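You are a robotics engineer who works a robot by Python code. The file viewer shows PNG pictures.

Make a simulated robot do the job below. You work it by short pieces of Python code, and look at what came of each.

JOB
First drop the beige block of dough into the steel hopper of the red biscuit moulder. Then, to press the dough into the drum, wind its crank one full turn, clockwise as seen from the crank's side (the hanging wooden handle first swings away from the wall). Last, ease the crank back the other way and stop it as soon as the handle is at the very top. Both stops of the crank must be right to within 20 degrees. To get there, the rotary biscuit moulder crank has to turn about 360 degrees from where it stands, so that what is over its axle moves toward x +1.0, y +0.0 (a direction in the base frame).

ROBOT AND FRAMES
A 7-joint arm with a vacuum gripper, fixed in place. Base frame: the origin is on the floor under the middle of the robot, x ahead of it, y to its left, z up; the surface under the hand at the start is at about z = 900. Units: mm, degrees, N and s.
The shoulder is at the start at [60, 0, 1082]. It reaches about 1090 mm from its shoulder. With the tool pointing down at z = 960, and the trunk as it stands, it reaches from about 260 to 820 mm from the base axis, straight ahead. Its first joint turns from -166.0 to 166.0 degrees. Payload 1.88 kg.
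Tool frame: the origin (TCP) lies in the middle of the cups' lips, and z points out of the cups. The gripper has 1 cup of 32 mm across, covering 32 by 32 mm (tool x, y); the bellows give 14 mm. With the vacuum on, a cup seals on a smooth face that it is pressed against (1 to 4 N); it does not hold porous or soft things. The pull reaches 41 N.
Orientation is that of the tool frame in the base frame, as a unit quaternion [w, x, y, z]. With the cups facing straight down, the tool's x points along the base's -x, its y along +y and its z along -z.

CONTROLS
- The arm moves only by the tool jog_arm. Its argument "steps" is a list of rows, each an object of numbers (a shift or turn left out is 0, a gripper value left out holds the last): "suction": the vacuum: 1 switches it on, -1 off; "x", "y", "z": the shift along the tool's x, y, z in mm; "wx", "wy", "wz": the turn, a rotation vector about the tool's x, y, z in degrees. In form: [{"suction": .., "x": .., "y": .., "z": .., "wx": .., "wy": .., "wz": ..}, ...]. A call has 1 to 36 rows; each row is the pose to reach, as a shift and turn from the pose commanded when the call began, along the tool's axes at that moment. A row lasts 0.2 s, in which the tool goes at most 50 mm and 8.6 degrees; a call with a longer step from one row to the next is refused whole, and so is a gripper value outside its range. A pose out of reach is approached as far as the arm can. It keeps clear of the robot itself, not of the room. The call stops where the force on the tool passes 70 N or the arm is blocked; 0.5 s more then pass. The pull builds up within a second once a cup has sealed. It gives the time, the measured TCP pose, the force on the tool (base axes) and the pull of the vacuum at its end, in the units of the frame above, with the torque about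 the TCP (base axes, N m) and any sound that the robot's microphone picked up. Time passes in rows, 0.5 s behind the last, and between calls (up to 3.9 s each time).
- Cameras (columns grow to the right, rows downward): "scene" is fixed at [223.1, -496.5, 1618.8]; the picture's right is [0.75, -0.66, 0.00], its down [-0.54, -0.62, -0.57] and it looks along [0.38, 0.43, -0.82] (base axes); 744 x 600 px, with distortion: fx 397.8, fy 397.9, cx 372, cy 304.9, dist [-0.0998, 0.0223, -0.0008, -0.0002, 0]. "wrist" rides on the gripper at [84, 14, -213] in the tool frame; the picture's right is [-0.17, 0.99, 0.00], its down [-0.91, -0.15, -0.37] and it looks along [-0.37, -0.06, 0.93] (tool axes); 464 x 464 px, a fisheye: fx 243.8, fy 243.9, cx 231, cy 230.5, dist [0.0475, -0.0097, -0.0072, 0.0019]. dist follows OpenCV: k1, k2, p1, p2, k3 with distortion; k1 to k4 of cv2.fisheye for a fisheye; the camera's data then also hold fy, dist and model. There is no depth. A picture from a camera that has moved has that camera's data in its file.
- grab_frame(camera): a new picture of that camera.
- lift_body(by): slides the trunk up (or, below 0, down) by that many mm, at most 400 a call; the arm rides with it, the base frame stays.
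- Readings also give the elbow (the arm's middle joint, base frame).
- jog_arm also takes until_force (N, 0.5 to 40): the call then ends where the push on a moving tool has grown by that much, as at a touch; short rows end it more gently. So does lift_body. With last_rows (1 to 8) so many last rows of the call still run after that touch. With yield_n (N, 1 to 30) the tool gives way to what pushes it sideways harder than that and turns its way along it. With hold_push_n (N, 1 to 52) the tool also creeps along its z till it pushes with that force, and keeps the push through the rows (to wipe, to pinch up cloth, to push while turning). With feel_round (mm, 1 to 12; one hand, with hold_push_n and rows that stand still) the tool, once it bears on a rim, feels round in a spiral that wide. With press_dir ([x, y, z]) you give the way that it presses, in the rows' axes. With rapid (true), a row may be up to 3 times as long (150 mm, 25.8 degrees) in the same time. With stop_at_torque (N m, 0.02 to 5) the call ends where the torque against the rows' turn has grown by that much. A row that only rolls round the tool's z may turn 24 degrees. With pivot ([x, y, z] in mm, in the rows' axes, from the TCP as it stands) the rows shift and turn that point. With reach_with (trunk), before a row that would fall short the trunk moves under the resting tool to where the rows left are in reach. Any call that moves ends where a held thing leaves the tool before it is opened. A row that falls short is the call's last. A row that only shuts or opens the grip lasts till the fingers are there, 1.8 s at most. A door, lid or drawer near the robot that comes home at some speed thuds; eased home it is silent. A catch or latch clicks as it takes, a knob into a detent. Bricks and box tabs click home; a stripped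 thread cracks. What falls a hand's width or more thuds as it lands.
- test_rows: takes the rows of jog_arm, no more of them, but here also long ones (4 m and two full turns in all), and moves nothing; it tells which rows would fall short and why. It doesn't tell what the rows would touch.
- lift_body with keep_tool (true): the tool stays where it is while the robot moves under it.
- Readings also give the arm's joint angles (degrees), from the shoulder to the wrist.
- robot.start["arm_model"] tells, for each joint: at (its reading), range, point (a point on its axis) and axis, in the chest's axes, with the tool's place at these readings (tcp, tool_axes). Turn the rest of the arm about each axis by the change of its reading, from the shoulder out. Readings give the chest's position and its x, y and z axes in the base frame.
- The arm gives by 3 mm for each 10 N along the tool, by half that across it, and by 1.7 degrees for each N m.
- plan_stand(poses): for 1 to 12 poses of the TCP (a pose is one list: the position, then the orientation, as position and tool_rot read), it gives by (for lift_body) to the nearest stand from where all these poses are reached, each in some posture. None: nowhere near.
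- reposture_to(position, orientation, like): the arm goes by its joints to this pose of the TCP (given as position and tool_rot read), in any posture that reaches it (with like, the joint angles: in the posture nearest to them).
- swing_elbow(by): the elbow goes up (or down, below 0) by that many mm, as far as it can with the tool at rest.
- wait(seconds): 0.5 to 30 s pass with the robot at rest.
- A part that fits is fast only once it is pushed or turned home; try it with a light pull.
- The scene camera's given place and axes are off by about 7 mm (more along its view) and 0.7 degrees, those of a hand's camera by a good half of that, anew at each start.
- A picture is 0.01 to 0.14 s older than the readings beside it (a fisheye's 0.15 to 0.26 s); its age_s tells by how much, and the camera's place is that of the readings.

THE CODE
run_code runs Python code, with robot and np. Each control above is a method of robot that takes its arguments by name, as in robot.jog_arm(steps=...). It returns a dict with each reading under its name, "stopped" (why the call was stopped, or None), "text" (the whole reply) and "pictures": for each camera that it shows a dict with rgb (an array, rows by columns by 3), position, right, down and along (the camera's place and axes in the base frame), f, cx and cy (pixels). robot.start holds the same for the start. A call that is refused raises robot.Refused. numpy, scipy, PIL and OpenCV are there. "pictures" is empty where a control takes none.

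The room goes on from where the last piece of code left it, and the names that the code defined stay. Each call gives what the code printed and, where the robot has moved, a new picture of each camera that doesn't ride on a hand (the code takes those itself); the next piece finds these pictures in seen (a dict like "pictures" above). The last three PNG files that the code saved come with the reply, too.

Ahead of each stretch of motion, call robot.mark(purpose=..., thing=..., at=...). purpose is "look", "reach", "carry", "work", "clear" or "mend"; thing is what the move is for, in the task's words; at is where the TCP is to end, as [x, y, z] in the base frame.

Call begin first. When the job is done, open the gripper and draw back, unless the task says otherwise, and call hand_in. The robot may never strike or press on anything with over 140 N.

Request:
begin()

```text
The code runs in /workdir/runs/start0.
t: 0.0
position: [337.4, -196.3, 1354.9]
tool_rot: [0.001, -0.001, 1.0, 0.0]
wrist_force: [0.5, -0.5, 0.8]
wrist_torque: [0.0, -0.06, 0.02]
pull: 0.0
joint angles: [35.3, -1.6, -8.3, 78.1, -58.3, 145.8, -93.6]
elbow: [60.3, -2.5, 1480.5]
trunk travel left (down, up): [-525.0, 65.0]
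chest position: [0.5, 0.1, 1081.4]
chest axes: [[1.0, 0.0, 0.0], [0.0, 1.0, -0.0001], [0.0, 0.0001, 1.0]]
at 0 s; pictures: scene
```

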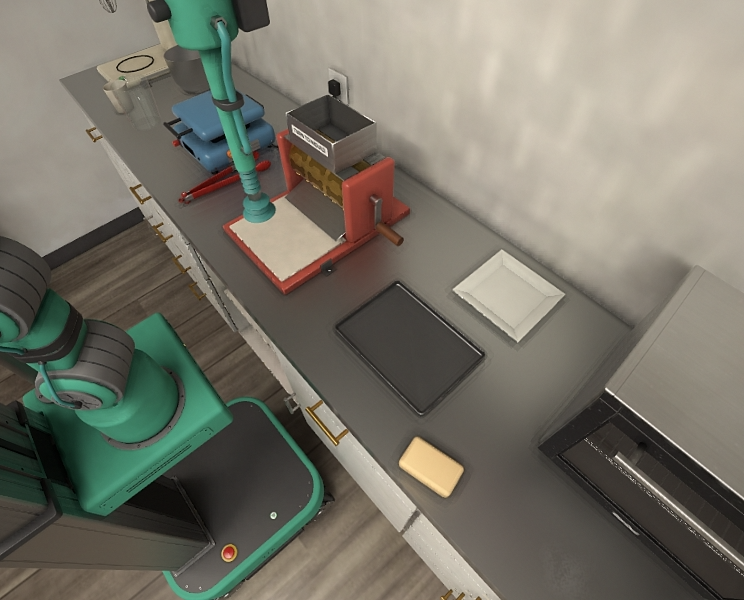

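```python
import numpy as np, cv2, json
from PIL import Image
s=robot.start
for k,v in s.items():
    if k not in('pictures','text'): print(k,v)
sc=s['pictures']['scene']
print({k:v for k,v in sc.items() if k!='rgb'})
w=robot.grab_frame(camera='wrist')
print(w['text'])
w0=w['pictures']['wrist']
print({k:v for k,v in w0.items() if k!='rgb'})
Image.fromarray(w0['rgb']).resize((928,928),Image.LANCZOS).save('w0.png')
Image.fromarray(sc['rgb'][80:310,210:440]).resize((1150,1150),Image.LANCZOS).save('s0.png')
Image.fromarray(sc['rgb'][400:530,370:500]).resize((780,780),Image.LANCZOS).save('s1.png')
```

```text
stopped None
t 0.0
position [337.4, -196.3, 1354.9]
tool_rot [0.001, -0.001, 1.0, 0.0]
wrist_force [0.5, -0.5, 0.8]
wrist_torque [0.0, -0.06, 0.02]
pull 0.0
joint angles [35.3, -1.6, -8.3, 78.1, -58.3, 145.8, -93.6]
elbow [60.3, -2.5, 1480.5]
trunk travel left (down, up) [-525.0, 65.0]
chest position [0.5, 0.1, 1081.4]
chest axes [[1.0, 0.0, 0.0], [0.0, 1.0, -0.0001], [0.0, 0.0001, 1.0]]
arm_model {'at': [35.35, -1.58, -8.26, 78.08, -58.3, 145.76, -93.65], 'range': [[-164.0, 164.0], [-84.0, 118.0], [-26.0, 95.0], [2.0, 147.0], [-164.0, 164.0], [-164.0, 164.0], [-172.0, 172.0]], 'point': [[60.0, -0.1, -172.4], [60.0, -0.1, 0.6], [55.6, 3.0, 198.8], [59.8, 0.1, 400.9], [140.5, -57.2, 482.9], [337.6, -197.0, 579.3], [337.7, -197.0, 509.3]], 'axis': [[0.0, 0.0001, -1.0], [0.5785, 0.8157, 0.0001], [0.5785, 0.8157, 0.0001], [0.5785, 0.8157, 0.0001], [0.7576, -0.5373, 0.3706], [0.8649, -0.0556, -0.4989], [0.0015, 0.0004, -1.0]], 'slides': [False, False, False, False, False, False, False], 'tcp': [338.0, -196.9, 273.3], 'tool_axes': [[-1.0, 0.0008, -0.0015], [0.0008, 1.0, 0.0004], [0.0015, 0.0004, -1.0]]}
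{'position': array([ 223.1, -496.5, 1618.8]), 'right': array([ 0.7514, -0.6598,  0.    ]), 'down': array([-0.5415, -0.6167, -0.5714]), 'along': array([ 0.377 ,  0.4294, -0.8206]), 'f': 397.8, 'cx': 372.0, 'cy': 304.9, 'fy': 397.9, 'dist': array([-0.0998,  0.0223, -0.0008, -0.0002,  0.    ]), 'model': 'radial', 'age_s': 0.027}
taken
{'position': array([ 253.7, -183.1, 1567. ]), 'right': array([ 1.665e-01,  9.860e-01, -8.000e-04]), 'down': array([ 0.914 , -0.154 ,  0.3754]), 'along': array([ 0.37  , -0.0631, -0.9269]), 'f': 243.8, 'cx': 231.0, 'cy': 230.5, 'fy': 243.9, 'dist': array([ 0.0475, -0.0097, -0.0072,  0.0019]), 'model': 'fisheye', 'age_s': 0.169}
at 0 s; pictures: w0.png, s0.png, s1.png
```

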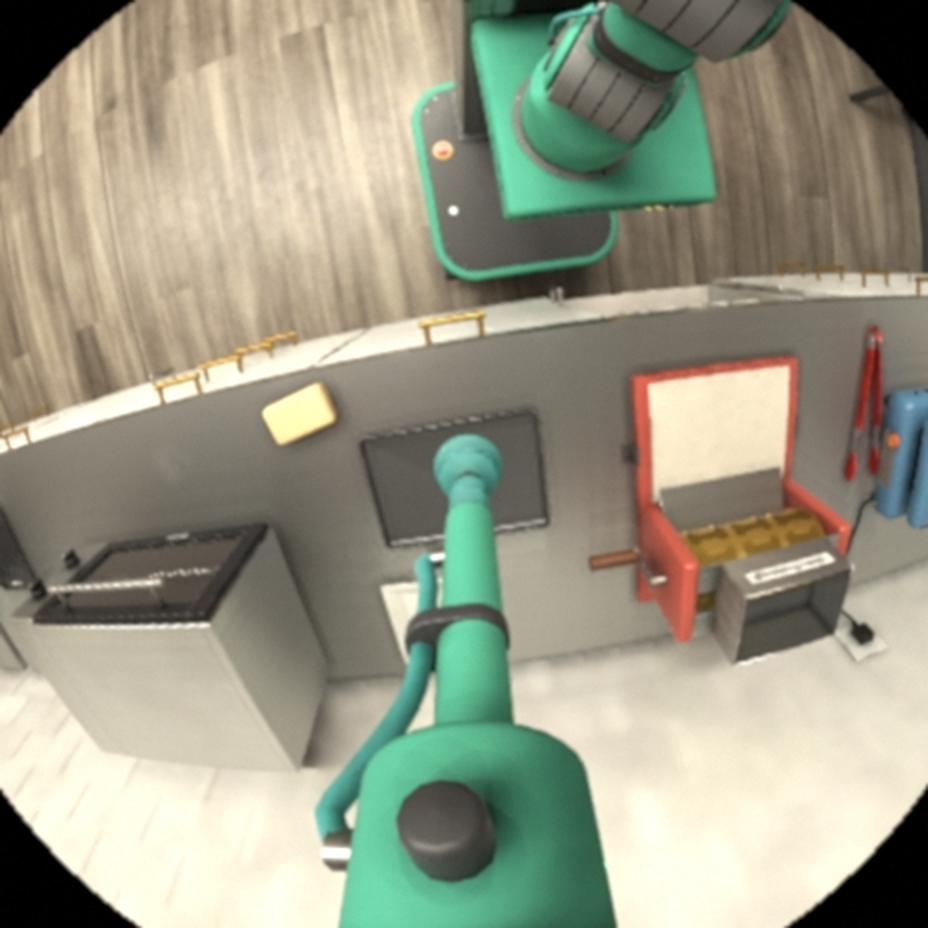

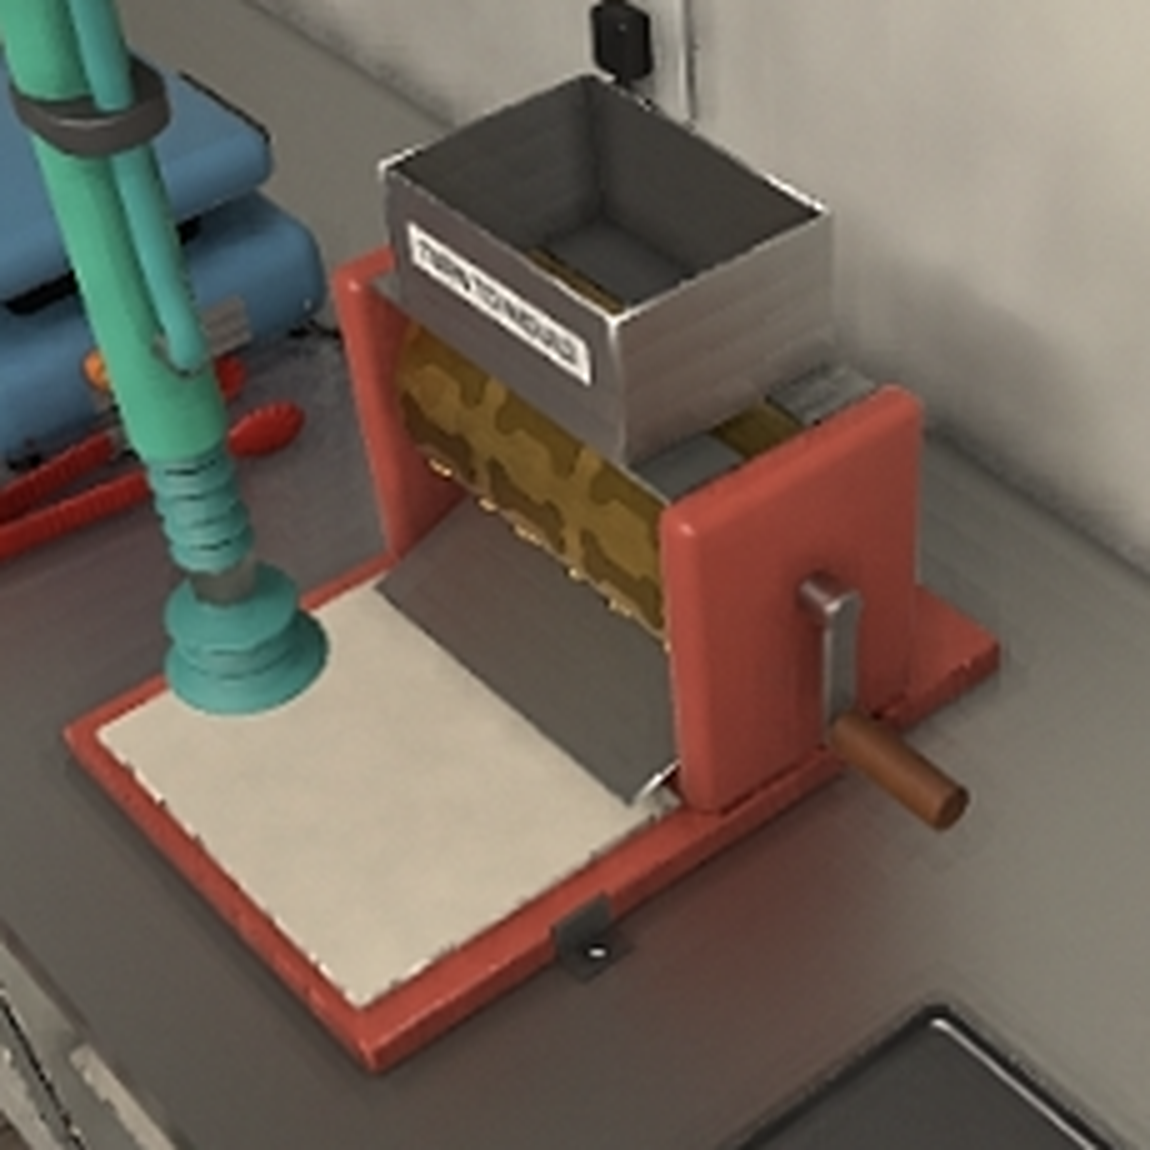

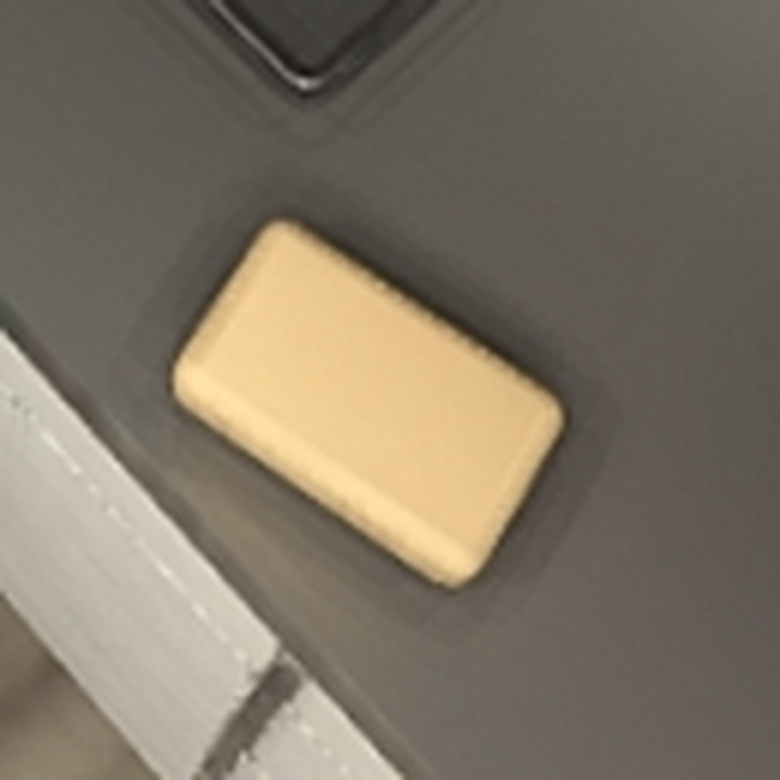

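```python
from scipy.spatial.transform import Rotation as Rot
from scipy.optimize import least_squares
def KD(c): return np.array([[c['f'],0,c['cx']],[0,c['fy'],c['cy']],[0,0,1.]]),np.array(c['dist'],float)
def Rc(c):
    R=np.array([c['right'],c['down'],c['along']],float).T
    u,_,vt=np.linalg.svd(R); return u@vt
def ray(c,uv):
    K,D=KD(c); p=np.array(uv,float).reshape(1,1,2)
    if c['model']=='fisheye': n=cv2.fisheye.undistortPoints(p,K,D)[0,0]
    else: n=cv2.undistortPointsIter(p,K,D,None,None,(3,100,1e-9))[0,0]
    d=Rc(c)@np.array([n[0],n[1],1]); return d/np.linalg.norm(d)
def proj(c,P):
    K,D=KD(c); P=np.atleast_2d(np.array(P,float)); q=(P-c['position'])@Rc(c)
    if c['model']=='fisheye':
        r=np.hypot(q[:,0],q[:,1]); th=np.arctan2(r,q[:,2]); td=th*(1+D[0]*th**2+D[1]*th**4+D[2]*th**6+D[3]*th**8)
        return np.c_[K[0,0]*td*q[:,0]/r+K[0,2],K[1,1]*td*q[:,1]/r+K[1,2]]
    return cv2.projectPoints(q.reshape(-1,1,3),np.zeros(3),np.zeros(3),K,D)[0].reshape(-1,2)
def onplane(c,uv,ax,val):
    d=ray(c,uv); return c['position']+d*(val-c['position'][ax])/d[ax]
def tri(obs):
    A=np.zeros((3,3));b=np.zeros(3)
    for c,uv in obs:
        d=ray(c,uv);M=np.eye(3)-np.outer(d,d);A+=M;b+=M@c['position']
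    P=np.linalg.solve(A,b)
    return P.round(1),[ (proj(c,P)[0]-uv).round(1) for c,uv in obs]
def crop(c,x0,y0,x1,y1,k,name,pts=None,grid=10):
    im=np.array(Image.fromarray(c['rgb'][y0:y1,x0:x1]).resize(((x1-x0)*k,(y1-y0)*k),Image.BICUBIC))
    if grid:
        for x in range((x0//grid+1)*grid,x1,grid):
            X=int((x-x0+.5)*k); cv2.line(im,(X,0),(X,8),(255,255,0),1); cv2.putText(im,str(x),(X-12,20),0,.4,(0,255,255),1)
        for y in range((y0//grid+1)*grid,y1,grid):
            Y=int((y-y0+.5)*k); cv2.line(im,(0,Y),(8,Y),(255,255,0),1); cv2.putText(im,str(y),(10,Y+4),0,.4,(0,255,255),1)
    if pts is not None:
        for p in pts: cv2.circle(im,(int((p[0]-x0+.5)*k),int((p[1]-y0+.5)*k)),2,(0,0,255),-1)
    Image.fromarray(im).save(name)
crop(w0,285,170,445,340,7,'a.png')
crop(w0,120,180,180,240,12,'b.png')
crop(sc,355,180,415,255,14,'c.png')
print(proj(sc,s['position']),proj(w0,s['position']))
```

```text
[[258.68704875 207.65040585]] [[232.14830357 229.34585091]]
at 0 s; pictures: a.png, b.png, c.png
```

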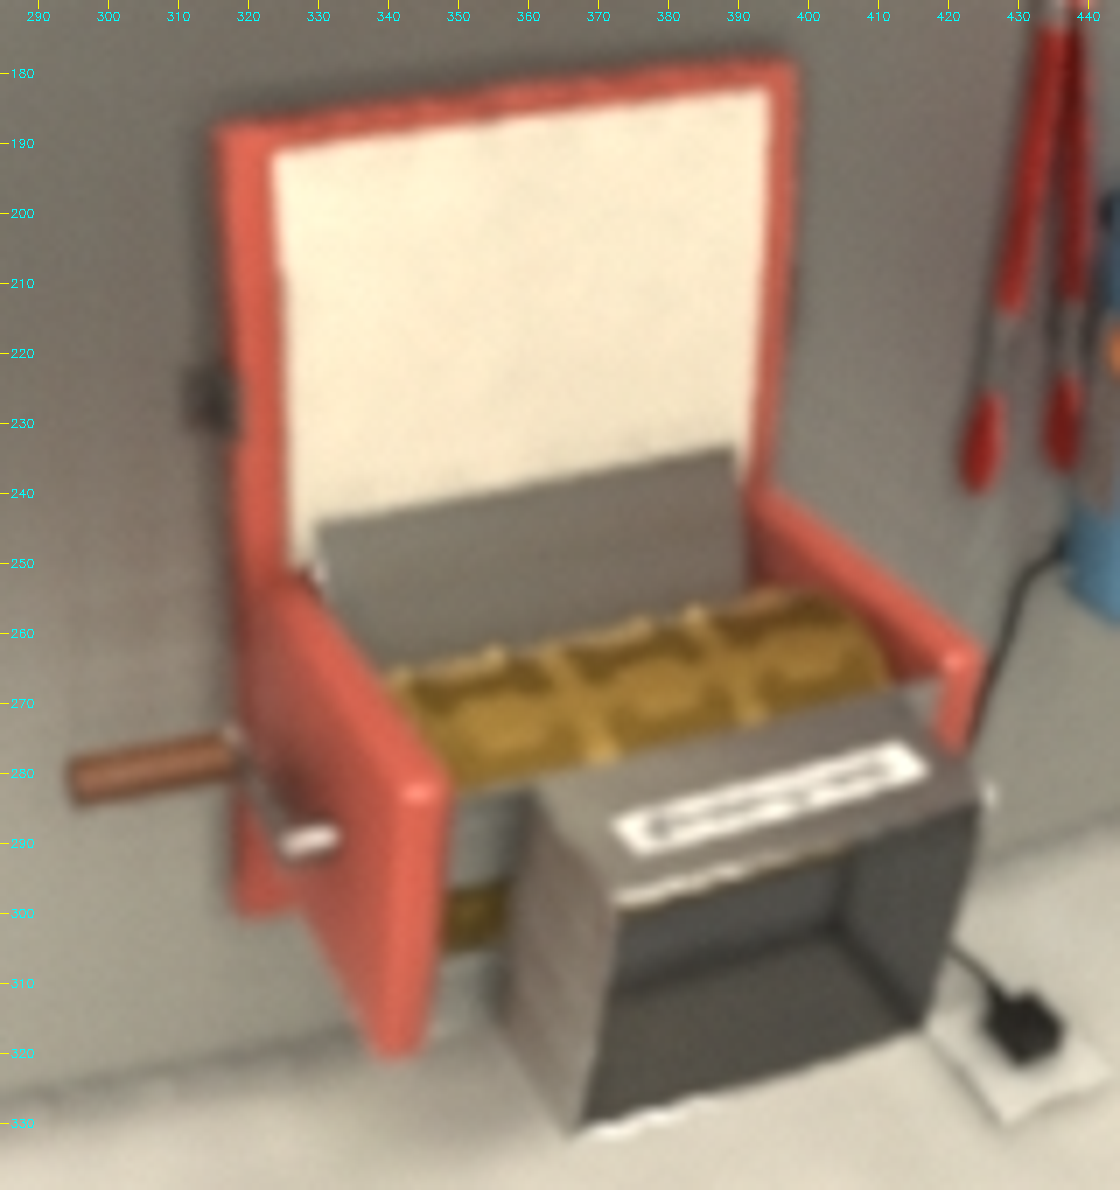

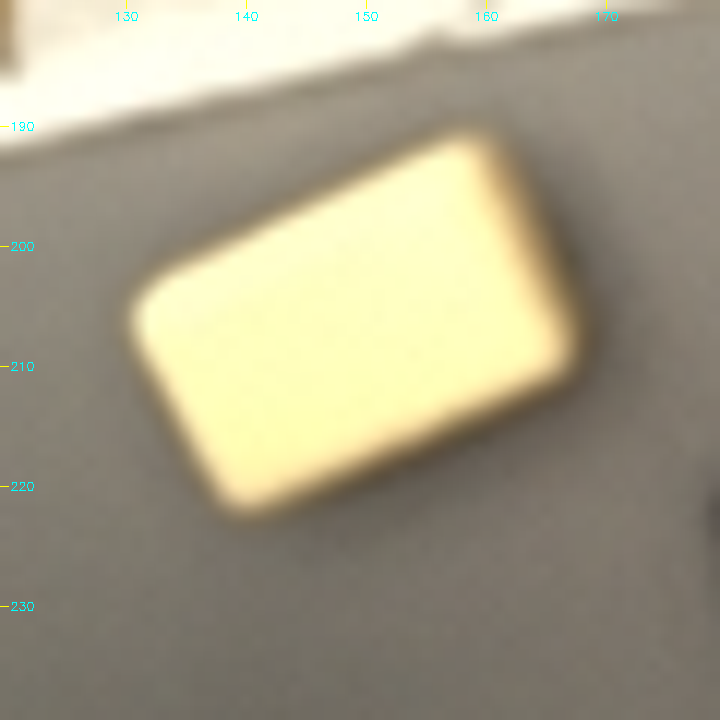

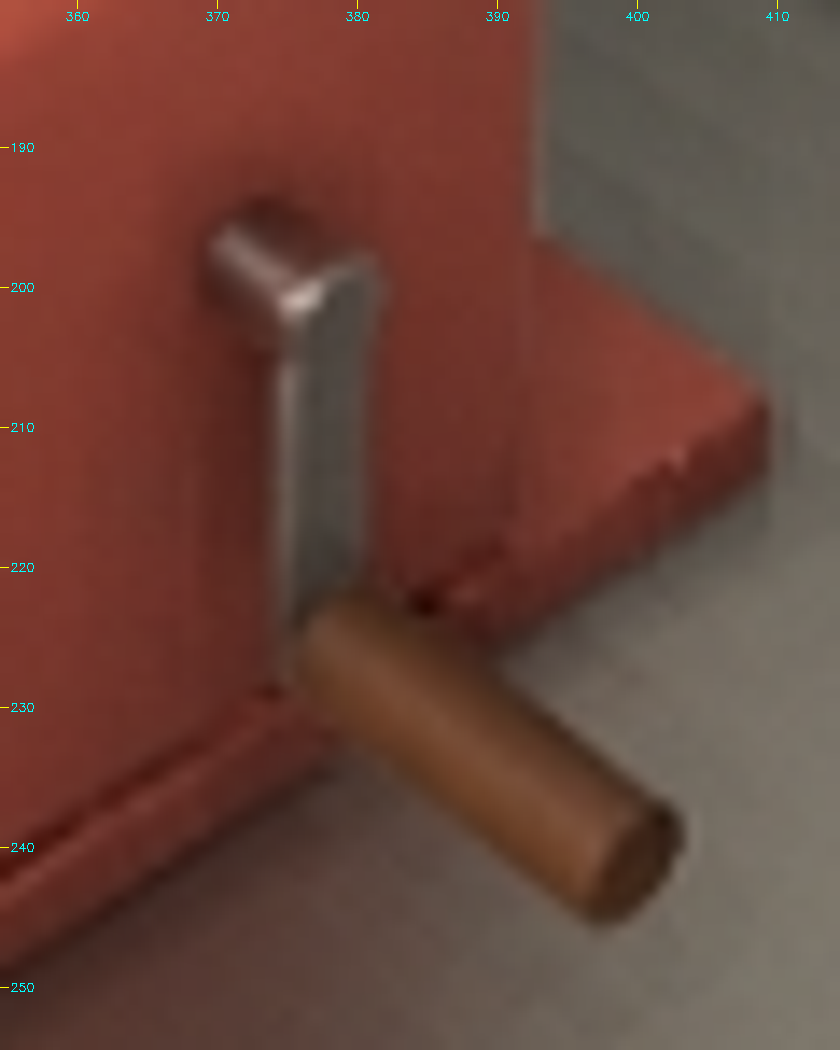

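```python
C={'hop--':((332.9,143.5),(372.3,298)),'hop+-':((375.1,121.5),(366.5,331.5)),'hop-+':((286.1,112.9),(425.5,283)),'hop++':((327.1,94.5),(416.5,316.5)),
'belt--':((281.5,280.9),(323.5,191.5)),'belt-+':((228.9,226.9),(394.3,182.3)),
'hend':((400,241.2),(294.5,281.3)),'hroot':((378.5,225.5),(317,277.5)),'axle':((378,202.5),(325,290.5)),
'chute-':((335.5,240),(329.5,244.3)),'chute+':((285,197.3),(389.3,233)),
'cheek--':((345.8,184),(344.5,282.7)),'cheek-+':((280,136),(421.3,263.8)),
'dough':((431.6,465.3),(148.5,206.3))}
for k,(a,b) in C.items(): print(k,*tri([(sc,a),(w0,b)]))
for z in (900,):
    print(onplane(sc,(284.3,294),2,z),onplane(sc,(409.4,213),2,z))
for z in (920,930):
    print([onplane(sc,(370+x/6-.5,400+y/6-.5),2,z).round(1) for x,y in [(280,212),(572,415),(470,570),(172,362)]])
```

```text
hop-- [ 628.9   81.  1169.3] [array([ 0.4, -0.8]), array([-0.2, -0.7])]
hop+- [ 740.5   82.7 1171.5] [array([ 0.1, -0.2]), array([-0. , -0.2])]
hop-+ [ 623.   236.1 1174.3] [array([ 0.6, -1.4]), array([-0.4, -1.2])]
hop++ [ 734.5  237.9 1175.8] [array([ 0.4, -1.2]), array([-0.3, -0.9])]
belt-- [434.2  46.6 928.1] [array([ 0.7, -0.5]), array([-0.1, -0.7])]
belt-+ [436.7 297.2 912.4] [array([ 1.1, -0.9]), array([-0.1, -1.1])]
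hend [689.4 -62.5 962.7] [array([ 0.2, -0.3]), array([-0. , -0.3])]
hroot [688.8   8.6 962.1] [array([ 0.6, -0.8]), array([-0.2, -0.7])]
axle [ 688.3   10.9 1031.2] [array([ 0.7, -1.1]), array([-0.2, -0.9])]
chute- [595.8  57.1 938.3] [array([ 0.4, -0.5]), array([-0.1, -0.5])]
chute+ [597.6 274.8 931.4] [array([ 0.7, -0.8]), array([-0.2, -0.9])]
cheek-- [ 622.5   38.3 1098.7] [array([ 0.5, -0.7]), array([-0.2, -0.7])]
cheek-+ [ 621.2  281.5 1098.4] [array([ 0.6, -1. ]), array([-0.3, -1. ])]
dough [ 400.3 -446.8  920.3] [array([-0.4,  0.3]), array([0. , 0.3])]
[424.41820716  32.57991759 900.        ] [822.705868    36.60581826 900.        ]
[array([ 418.6, -391.8,  920. ]), array([ 439.2, -488.7,  920. ]), array([ 387.5, -497.8,  920. ]), array([ 365.2, -402.3,  920. ])]
[array([ 415.8, -393.3,  930. ]), array([ 436.2, -488.8,  930. ]), array([ 385.2, -497.8,  930. ]), array([ 363.2, -403.7,  930. ])]
at 0 s; pictures: none, as the robot has not moved
```

```python
am=s['arm_model']; AP=np.array(am['point']); AX=np.array(am['axis']); AX/=np.linalg.norm(AX,axis=1)[:,None]; Q0=np.array(am['at']); RNG=np.array(am['range'])
T0=np.array(am['tcp']); TA=np.array(am['tool_axes']).T
def fk(q,chest=(0.5,0.1,1081.4)):
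    R=np.eye(3);t=np.zeros(3);pts=[]
    for i in range(7):
        pts.append(R@AP[i]+t+chest)
        r=Rot.from_rotvec(AX[i]*np.radians(q[i]-Q0[i])).as_matrix()
        t=t+R@(AP[i]-r@AP[i]);R=R@r
    return R@T0+t+chest,R@TA,np.array(pts)
def ik(p,R,q0,chest=(0.5,0.1,1081.4)):
    def f(q):
        P,M,_=fk(q,chest); return np.r_[P-p,300*Rot.from_matrix(M@R.T).as_rotvec(),0.02*(q-q0)]
    r=least_squares(f,np.clip(q0,RNG[:,0]+.01,RNG[:,1]-.01),bounds=(RNG[:,0],RNG[:,1]))
    return r.x,np.linalg.norm(r.fun[:6])
def q2R(q): return Rot.from_quat([q[1],q[2],q[3],q[0]]).as_matrix()
def R2q(R):
    q=Rot.from_matrix(R).as_quat(); return [q[3],q[0],q[1],q[2]]
Rdown=np.diag([-1.,1,-1])
def Rz(a): return Rot.from_euler('z',a,degrees=True).as_matrix()
def Rx(a): return Rot.from_euler('x',a,degrees=True).as_matrix()
def Rside(yaw,tilt,roll=0): return Rz(-yaw)@Rx(90-tilt)@Rdown@Rz(roll)
q,e=ik(np.array([401,-446,925.]),Rdown,Q0); print('dough',q.round(),e)
q,e=ik(np.array([682,159,1230.]),Rz(-12)@Rdown,Q0); print('hop',q.round(),e)
qh,e=ik(np.array([682,159,1130.]),Rz(-12)@Rdown,q); print('hop',qh.round(),e)
for yaw,tilt in [(0,12),(10,15),(15,15),(20,15)]:
    q=qh.copy()
    for u in np.linspace(0,1,8):
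        q,e=ik(np.array([682,159,1230.])*(1-u)+u*np.array([715,-100,970]),Rside(yaw*u,90-(90-tilt)*u),q)
    print(yaw,tilt)
    for a in range(-30,361,45):
        p=np.array([689-70*np.sin(np.radians(a)),-35,1031-70*np.cos(np.radians(a))])
        q,e=ik(p,Rside(yaw,tilt),q); print('  ',a,q.round(),round(e,1),fk(q)[2][[3,5]].round().tolist())
# room
for uv in [(632,327),(440,200),(538,447),(500,250),(565,293),(518,342),(453,289),(397,281),(486,353),(421,416),(334,327)]: print(uv,onplane(sc,uv,2,902).round())
print(tri([(sc,(606,388)),(w0,(105,311))]),tri([(sc,(696,265)),(w0,(150,384))]))
crop(sc,140,0,300,230,5,'a.png',pts=proj(sc,[np.array(s['position'])+[0,0,h] for h in range(0,221,10)]))
```

```text
dough [ 53.  17.  22.  83. -19.  68. -71.] 0.014862895330680245
hop [-14.  53. -11.  20. -74. 164. -48.] 0.9109612500295423
hop [-14.  26.  45.   2. -51. 136. -25.] 0.03302428507358855
0 12
   -30 [ 27.  62.  35.  12.  12. 144. -82.] 0.0 [[388.0, -165.0, 1115.0], [724.0, -334.0, 1034.0]]
   15 [ 29.  46.  49.  21.  11. 140. -88.] 0.0 [[355.0, -161.0, 1162.0], [671.0, -334.0, 1027.0]]
   60 [ 30.  33.  57.  29.   9. 141. -92.] 0.0 [[324.0, -155.0, 1211.0], [628.0, -334.0, 1060.0]]
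   105 [ 31.  27.  57.  32.   7. 145. -91.] 0.0 [[310.0, -149.0, 1242.0], [621.0, -334.0, 1113.0]]
   150 [ 29.  32.  50.  27.   7. 148. -87.] 0.0 [[327.0, -150.0, 1240.0], [654.0, -334.0, 1155.0]]
   195 [ 27.  47.  37.  19.  10. 150. -80.] 0.0 [[367.0, -159.0, 1202.0], [707.0, -334.0, 1162.0]]
   240 [ 26.  66.  19.  13.  12. 149. -75.] 0.0 [[404.0, -167.0, 1142.0], [750.0, -334.0, 1130.0]]
   285 [ 26.  73.  16.  12.  13. 147. -76.] 0.0 [[411.0, -168.0, 1105.0], [757.0, -334.0, 1077.0]]
   330 [ 27.  61.  30.  20.  13. 142. -83.] 0.0 [[392.0, -167.0, 1133.0], [724.0, -334.0, 1034.0]]
10 15
   -30 [ 28.  44.  61.   4.  25. 127. -68.] 0.0 [[342.0, -150.0, 1135.0], [673.0, -326.0, 1050.0]]
   15 [ 30.  31.  75.   9.  23. 127. -74.] 0.0 [[304.0, -142.0, 1162.0], [620.0, -326.0, 1043.0]]
   60 [ 32.  17.  83.  14.  20. 129. -77.] 0.0 [[269.0, -131.0, 1197.0], [577.0, -326.0, 1075.0]]
   105 [ 33.  11.  84.  15.  18. 133. -75.] 0.0 [[256.0, -125.0, 1222.0], [570.0, -326.0, 1128.0]]
   150 [ 31.  16.  76.  12.  20. 134. -70.] 0.0 [[277.0, -130.0, 1226.0], [603.0, -326.0, 1171.0]]
   195 [ 29.  30.  63.   8.  22. 133. -64.] 0.0 [[320.0, -142.0, 1206.0], [656.0, -326.0, 1178.0]]
   240 [ 27.  44.  50.   5.  25. 131. -61.] 0.0 [[357.0, -151.0, 1169.0], [698.0, -326.0, 1145.0]]
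   285 [ 27.  50.  49.   4.  25. 128. -63.] 0.0 [[365.0, -154.0, 1141.0], [705.0, -326.0, 1092.0]]
   330 [ 28.  43.  59.   7.  25. 126. -69.] 0.0 [[344.0, -151.0, 1144.0], [673.0, -326.0, 1050.0]]
15 15
   -30 [ 29.  37.  70.   4.  30. 120. -64.] 0.0 [[321.0, -142.0, 1147.0], [648.0, -321.0, 1050.0]]
   15 [ 31.  24.  82.   9.  28. 121. -70.] 0.0 [[283.0, -134.0, 1169.0], [594.0, -321.0, 1043.0]]
   60 [ 33.  10.  91.  14.  26. 124. -72.] 0.0 [[247.0, -122.0, 1200.0], [552.0, -321.0, 1075.0]]
   105 [ 34.   4.  91.  15.  24. 127. -70.] 0.0 [[234.0, -115.0, 1222.0], [545.0, -321.0, 1128.0]]
   150 [ 32.   9.  83.  12.  26. 127. -64.] 0.0 [[254.0, -120.0, 1229.0], [578.0, -321.0, 1171.0]]
   195 [ 29.  22.  71.   8.  28. 125. -59.] 0.0 [[297.0, -133.0, 1213.0], [631.0, -321.0, 1178.0]]
   240 [ 28.  36.  61.   5.  30. 123. -57.] 0.0 [[334.0, -143.0, 1181.0], [673.0, -321.0, 1145.0]]
   285 [ 27.  41.  60.   4.  31. 121. -59.] 0.0 [[343.0, -146.0, 1154.0], [680.0, -321.0, 1092.0]]
   330 [ 29.  36.  69.   7.  30. 119. -65.] 0.0 [[323.0, -143.0, 1153.0], [648.0, -321.0, 1050.0]]
20 15
   -30 [ 29.  29.  78.   4.  36. 113. -61.] 0.0 [[300.0, -133.0, 1156.0], [623.0, -313.0, 1050.0]]
   15 [ 32.  17.  90.   8.  34. 115. -66.] 0.0 [[262.0, -124.0, 1174.0], [570.0, -313.0, 1043.0]]
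   60 [ 34.   3.  95.  18.  31. 117. -69.] 0.0 [[229.0, -113.0, 1212.0], [527.0, -313.0, 1075.0]]
   105 [ 34.  -3.  95.  20.  30. 120. -66.] 0.0 [[215.0, -105.0, 1234.0], [520.0, -313.0, 1128.0]]
   150 [ 32.   2.  88.  17.  31. 120. -60.] 0.0 [[234.0, -110.0, 1241.0], [553.0, -313.0, 1171.0]]
   195 [ 30.  15.  77.  12.  33. 118. -55.] 0.0 [[275.0, -123.0, 1228.0], [606.0, -313.0, 1178.0]]
   240 [ 28.  28.  68.   8.  35. 115. -54.] 0.0 [[312.0, -134.0, 1199.0], [649.0, -313.0, 1145.0]]
   285 [ 28.  33.  67.   7.  36. 113. -56.] 0.0 [[323.0, -138.0, 1173.0], [656.0, -313.0, 1092.0]]
   330 [ 29.  29.  75.  10.  36. 112. -62.] 0.0 [[304.0, -135.0, 1169.0], [623.0, -313.0, 1050.0]]
(632, 327) [ 943. -544.  902.]
(440, 200) [921.  18. 902.]
(538, 447) [ 571. -553.  902.]
(500, 250) [ 898. -206.  902.]
(565, 293) [ 907. -389.  902.]
(518, 342) [ 719. -394.  902.]
(453, 289) [ 719. -210.  902.]
(397, 281) [ 640. -109.  902.]
(486, 353) [ 648. -365.  902.]
(421, 416) [ 455. -370.  902.]
(334, 327) [ 454. -111.  902.]
(array([ 578.6, -550.3, 1150.6]), [array([-0.3,  0.4]), array([0. , 0.3])]) (array([ 886.6, -545. , 1152.4]), [array([-1.1,  1.3]), array([0.1, 0.8])])
at 0 s; pictures: a.png
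```

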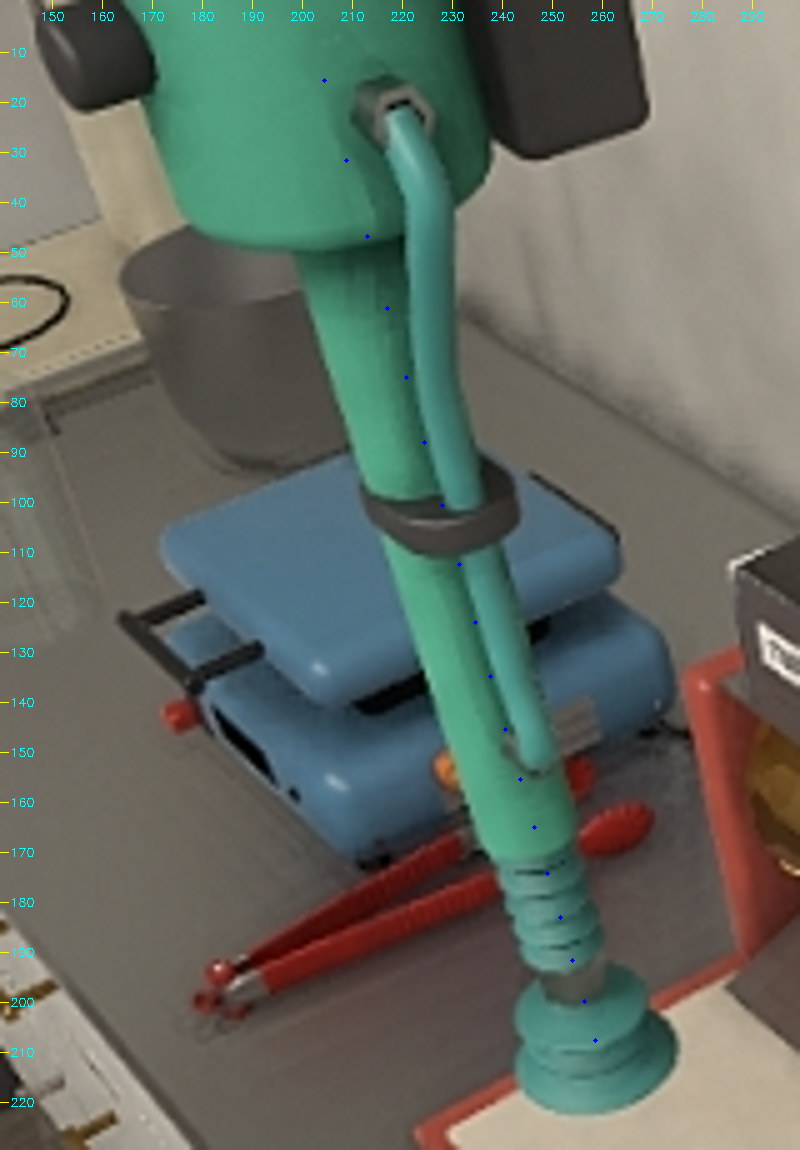

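```python
from scipy.spatial.transform import Slerp
from scipy.interpolate import CubicSpline
cur={'p':np.array(s['position'],float),'R':q2R(s['tool_rot'])}
def mkrows(poses,base=None):
    b=base or cur; rows=[]
    for p,R in poses:
        d=b['R'].T@(np.array(p)-b['p']); w=Rot.from_matrix(b['R'].T@R).as_rotvec(degrees=True)
        rows.append(dict(zip(['x','y','z','wx','wy','wz'],[round(float(v),3) for v in np.r_[d,w]])))
    return rows
def show(r):
    print({k:r.get(k) for k in ['t','stopped','position','tool_rot','wrist_force','wrist_torque','pull','joint angles','chest position']})
    ex=[l for l in r['text'].split('\n') if not any(l.startswith(k) for k in ['t:','position','tool_rot','wrist_','pull','joint','elbow','trunk','chest'])]
    if ex: print(ex)
def sync(r):
    cur['p']=np.array(r['position'],float);cur['R']=q2R(r['tool_rot'])
def go(poses,suction=None,**kw):
    global last
    rows=mkrows(poses)
    if suction is not None: rows[0]['suction']=suction
    r=robot.jog_arm(steps=rows,**kw); last=r; show(r)
    if r['stopped'] or kw or np.linalg.norm(np.array(r['position'])-poses[-1][0])>6: sync(r)
    else: cur['p']=np.array(poses[-1][0],float);cur['R']=poses[-1][1]
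    return r
def ease(n,k=0.25):
    t=(np.arange(n*20)+.5)/(n*20); v=np.minimum(1,np.minimum(t,1-t)/k); c=np.cumsum(v)/v.sum(); return c[19::20]
def path(pts,R1,vmax=42,wmax=7,R0=None,ur=(0,1),p0=None):
    # Bezier through control points, eased
    P=np.array([cur['p'] if p0 is None else p0]+[np.array(p,float) for p in pts]); R0=cur['R'] if R0 is None else R0
    def bez(u):
        B=P.copy()
        while len(B)>1: B=B[:-1]*(1-u)+B[1:]*u
        return B[0]
    U=np.linspace(0,1,400); X=np.array([bez(u) for u in U]); L=np.r_[0,np.cumsum(np.linalg.norm(np.diff(X,axis=0),axis=1))]
    sl=Slerp([0,1],Rot.from_matrix([R0,R1])); ang=np.degrees(Rot.from_matrix(R0.T@R1).magnitude())
    n=max(2,int(np.ceil(max(L[-1]/vmax,ang/wmax/(ur[1]-ur[0]))/0.75)))
    return [(bez(np.interp(f*L[-1],L,U)),sl(np.clip((f-ur[0])/(ur[1]-ur[0]),0,1)).as_matrix()) for f in ease(n)]
print([onplane(w0,uv,2,922).round(1) for uv in [(129.5,204),(158.5,189.5),(167,209.5),(139,223.5)]])
Rp=Rz(12)@Rdown
ps=path([(401,-446,1120),(401,-446,975)],Rp)
t=robot.test_rows(steps=mkrows(ps)); print(len(ps),t['text'])
robot.mark(purpose='reach',thing='beige block of dough',at=[401,-446,922])
r=go(ps)
w1=robot.grab_frame(camera='wrist')['pictures']['wrist']
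crop(w1,132,132,332,332,5,'a.png',pts=proj(w1,[(401,-446,922),(401,-446,930),cur['p']]))
```

```text
[array([ 381.3, -501.9,  922. ]), array([ 357.6, -404.1,  922. ]), array([ 418.3, -394.3,  922. ]), array([ 444.3, -490.3,  922. ])]
15 every row is in reach
{'t': 4.0, 'stopped': None, 'position': [400.9, -447.0, 975.3], 'tool_rot': [0.002, -0.101, 0.995, 0.001], 'wrist_force': [0.7, 0.0, -1.0], 'wrist_torque': [0.02, -0.03, 0.0], 'pull': 0.0, 'joint angles': [52.7, 18.3, 14.1, 84.1, -20.8, 74.9, -85.3], 'chest position': [0.7, -0.4, 1081.4]}
at 4 s; pictures: scene, a.png
```

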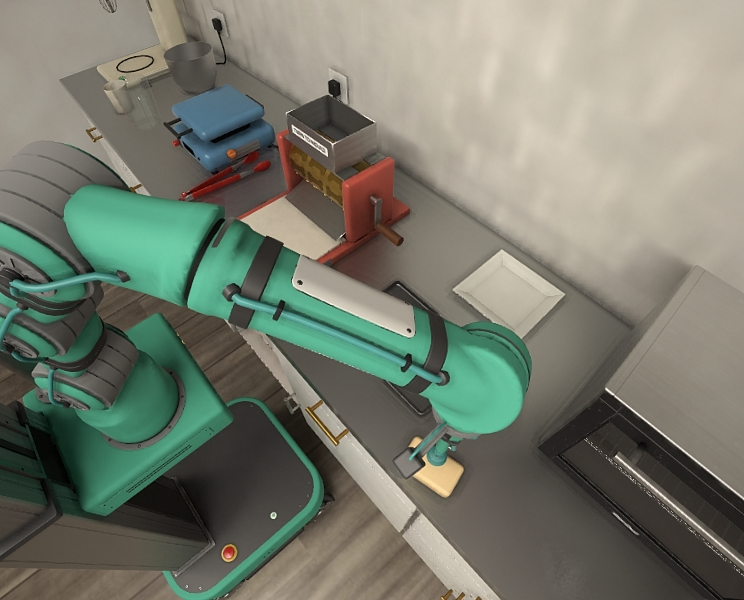

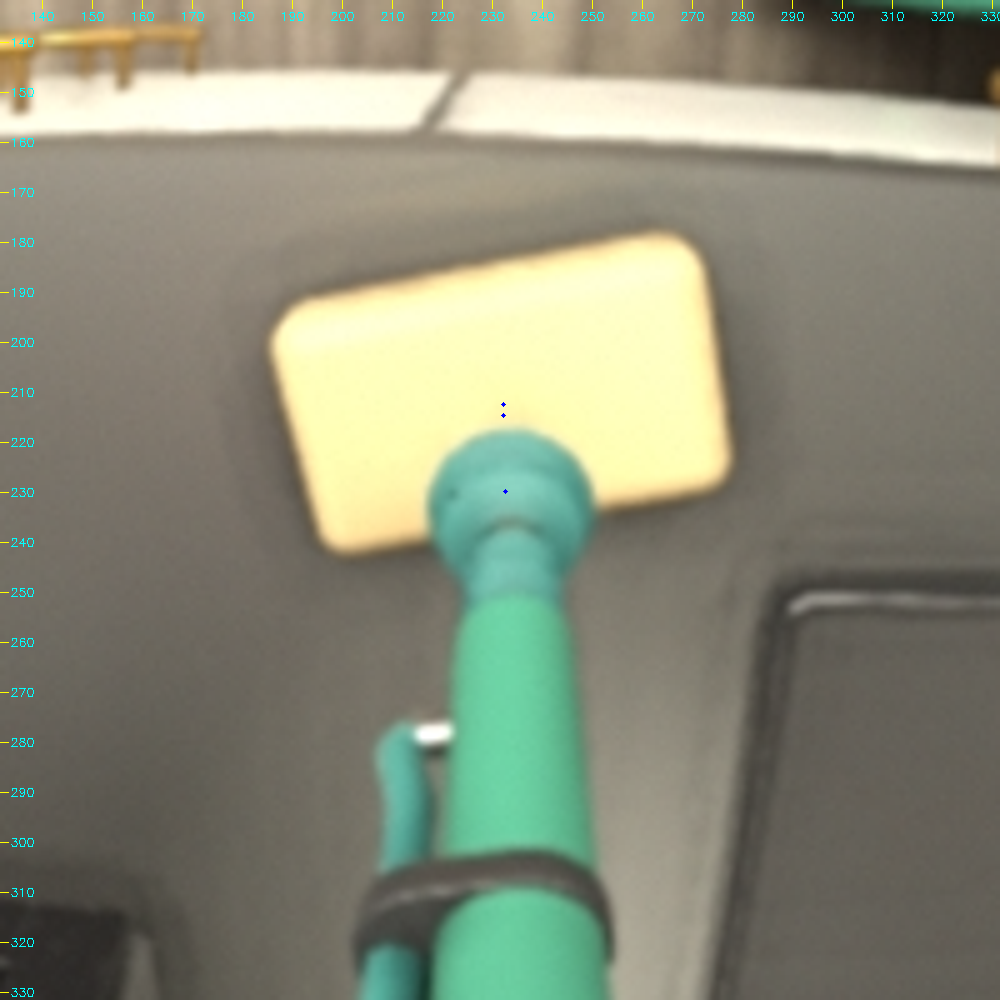

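```python
robot.mark(purpose='reach',thing='beige block of dough',at=[400,-446,920])
ps=[(np.array([400,-446,z]),Rp) for z in np.linspace(970,908,14)]
r=go(ps,suction=1,until_force=4)
print(r['text'])
```

```text
{'t': 6.6, 'stopped': "stopped in row 10: the force on the tool changed by as much as was asked; the commanded pose now lies on the row's line, as far along as the tool got", 'position': [398.1, -445.5, 934.3], 'tool_rot': [0.002, -0.105, 0.995, 0.001], 'wrist_force': [0.3, -1.1, -0.1], 'wrist_torque': [-0.03, -0.02, 0.02], 'pull': 41.1, 'joint angles': [52.8, 19.2, 16.7, 85.6, -18.7, 68.7, -83.8], 'chest position': [-1.3, 0.0, 1080.7]}
["stopped in row 10: the force on the tool changed by as much as was asked; the commanded pose now lies on the row's line, as far along as the tool got"]
t: 6.6
position: [398.1, -445.5, 934.3]
tool_rot: [0.002, -0.105, 0.995, 0.001]
wrist_force: [0.3, -1.1, -0.1]
wrist_torque: [-0.03, -0.02, 0.02]
pull: 41.1
joint angles: [52.8, 19.2, 16.7, 85.6, -18.7, 68.7, -83.8]
elbow: [189.9, -171.6, 1406.7]
joints allow a turn about the tool's z of: [250.0, -80.0]
trunk travel left (down, up): [-525.0, 65.0]
chest position: [-1.3, 0.0, 1080.7]
chest axes: [[1.0, 0.0, 0.0005], [0.0, 1.0, -0.0003], [-0.0005, 0.0003, 1.0]]
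stopped in row 10: the force on the tool changed by as much as was asked; the commanded pose now lies on the row's line, as far along as the tool got
at 7 s; pictures: scene
```

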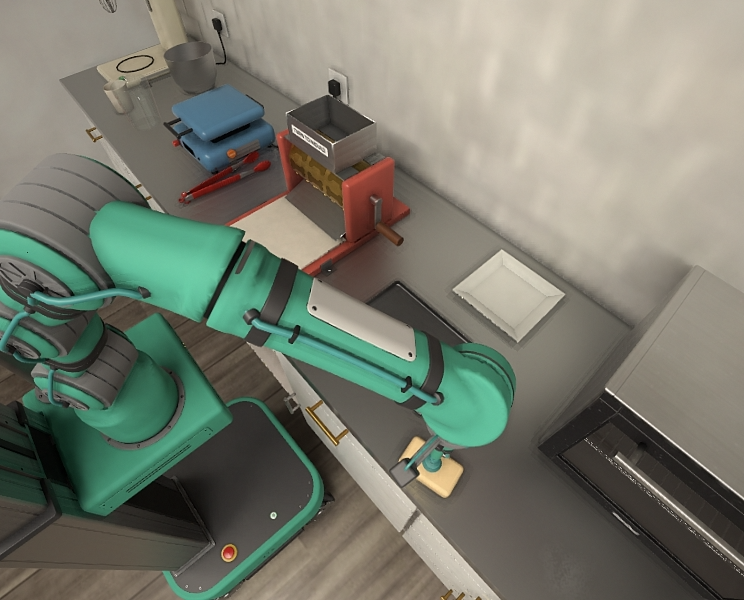

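```python
def Ry(a): return Rot.from_euler('y',a,degrees=True).as_matrix()
for lean in (0,6,10):
    Rh=Ry(-lean)@Rdown
    ps=path([(398,-445,1150),(480,-300,1270),(600,0,1245),(678,159,1242)],Rh,ur=(0.1,1))
    t=robot.test_rows(steps=mkrows(ps)); print(lean,Rh[:,2].round(2),len(ps),t['text'])
print(np.array([p for p,_ in ps]).round())
print(robot.plan_stand(poses=[[682,159,1242]+R2q(Rdown),[682,159,1140]+R2q(Rdown),[759,-35,1031]+R2q(Rside(10,15)),[619,-35,1031]+R2q(Rside(10,15))])['text'])
```

```text
0 [ 0.  0. -1.] 27 would fall short: row 25, 26, 27 (row 25: joint 6 at its end (1 is at the shoulder); short by 7.0 mm and 0.0 degrees; the last pose is in reach with the trunk moved by 50.0 mm; with reach_with the robot looks for a place from which the rows are in reach)
6 [ 0.1   0.   -0.99] 27 every row is in reach
10 [ 0.17  0.   -0.98] 27 every row is in reach
[[ 398. -445.  937.]
 [ 398. -445.  946.]
 [ 399. -445.  962.]
 [ 400. -442.  983.]
 [ 402. -438. 1010.]
 [ 407. -429. 1041.]
 [ 415. -414. 1077.]
 [ 425. -393. 1110.]
 [ 438. -367. 1139.]
 [ 452. -337. 1164.]
 [ 467. -305. 1184.]
 [ 483. -271. 1200.]
 [ 500. -235. 1213.]
 [ 516. -199. 1223.]
 [ 533. -163. 1231.]
 [ 549. -125. 1236.]
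 [ 566.  -88. 1240.]
 [ 582.  -51. 1243.]
 [ 599.  -13. 1244.]
 [ 616.   24. 1245.]
 [ 632.   60. 1244.]
 [ 646.   90. 1244.]
 [ 657.  115. 1243.]
 [ 666.  134. 1243.]
 [ 673.  148. 1242.]
 [ 677.  156. 1242.]
 [ 678.  159. 1242.]]
by: None
at 7 s; pictures: scene
```

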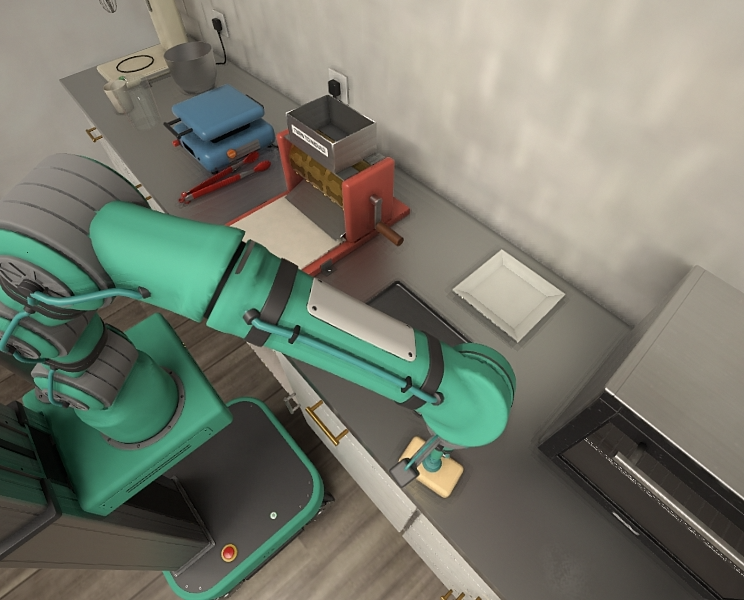

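```python
for nm,p,R in [('hi',[682,159,1242],Rdown),('hi6',[682,159,1242],Ry(-6)@Rdown),('lo',[682,159,1140],Rdown),('r',[759,-35,1031],Rside(10,15)),('l',[619,-35,1031],Rside(10,15)),('b',[689,-35,961],Rside(10,15)),('t',[689,-35,1101],Rside(10,15))]:
    print(nm,robot.plan_stand(poses=[[float(v) for v in p+R2q(R)]])['text'],'|',robot.test_rows(steps=mkrows([(np.array([550,-200,1200.]),Rdown),(np.array(p,float),R)]))['text'])
```

```text
hi by: None | would fall short: row 2 (row 2: joint 6 at its end (1 is at the shoulder); short by 29.0 mm and 0.0 degrees; the last pose is in reach with the trunk moved by 50.0 mm; with reach_with the robot looks for a place from which the rows are in reach)
hi6 by: None | every row is in reach
lo by: 0.0 | every row is in reach
r by: 0.0 | every row is in reach
l by: 0.0 | every row is in reach
b by: 0.0 | every row is in reach
t by: 0.0 | every row is in reach
at 7 s; pictures: scene
```

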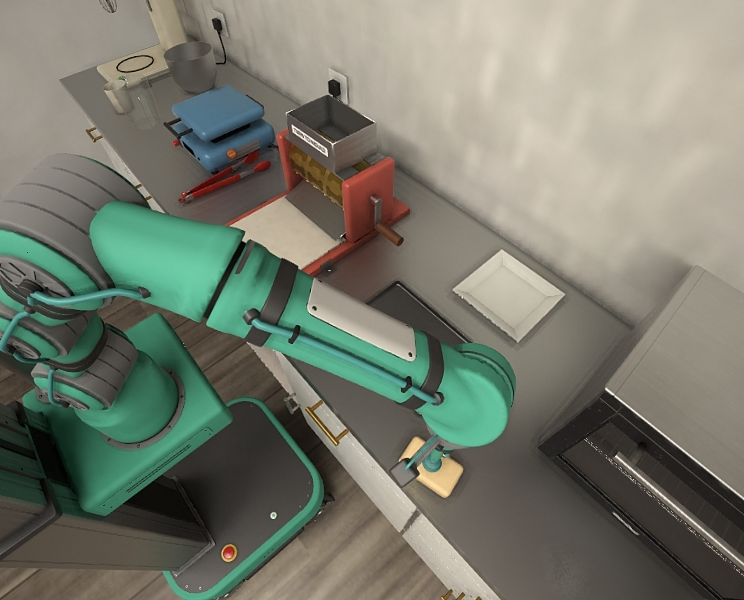

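```python
Rh=Ry(-8)@Rdown
ps=path([(398,-445,1150),(480,-300,1270),(600,0,1245),(674,159,1240)],Rh,ur=(0.1,1))
robot.mark(purpose='carry',thing='beige block of dough',at=[674,159,1240])
r=go(ps)
w2=robot.grab_frame(camera='wrist')['pictures']['wrist']
s2=robot.grab_frame(camera='scene')['pictures']['scene']
H=[(628.9,81,1169.3),(740.5,82.7,1171.5),(623,236.1,1174.3),(734.5,237.9,1175.8)]
crop(w2,82,112,382,362,4,'a.png',pts=proj(w2,H+[cur['p']]))
crop(s2,260,30,420,190,6,'b.png',pts=proj(s2,H+[cur['p']]))
```

```text
{'t': 13.2, 'stopped': None, 'position': [680.1, 156.8, 1236.7], 'tool_rot': [0.069, 0.0, 0.998, 0.001], 'wrist_force': [-0.3, -0.6, -1.9], 'wrist_torque': [0.0, -0.01, -0.04], 'pull': 40.6, 'joint angles': [-15.2, 33.3, -3.8, 45.1, -43.6, 121.0, -26.7], 'chest position': [-1.2, -0.6, 1082.0]}
at 13 s; pictures: scene, a.png, b.png
```

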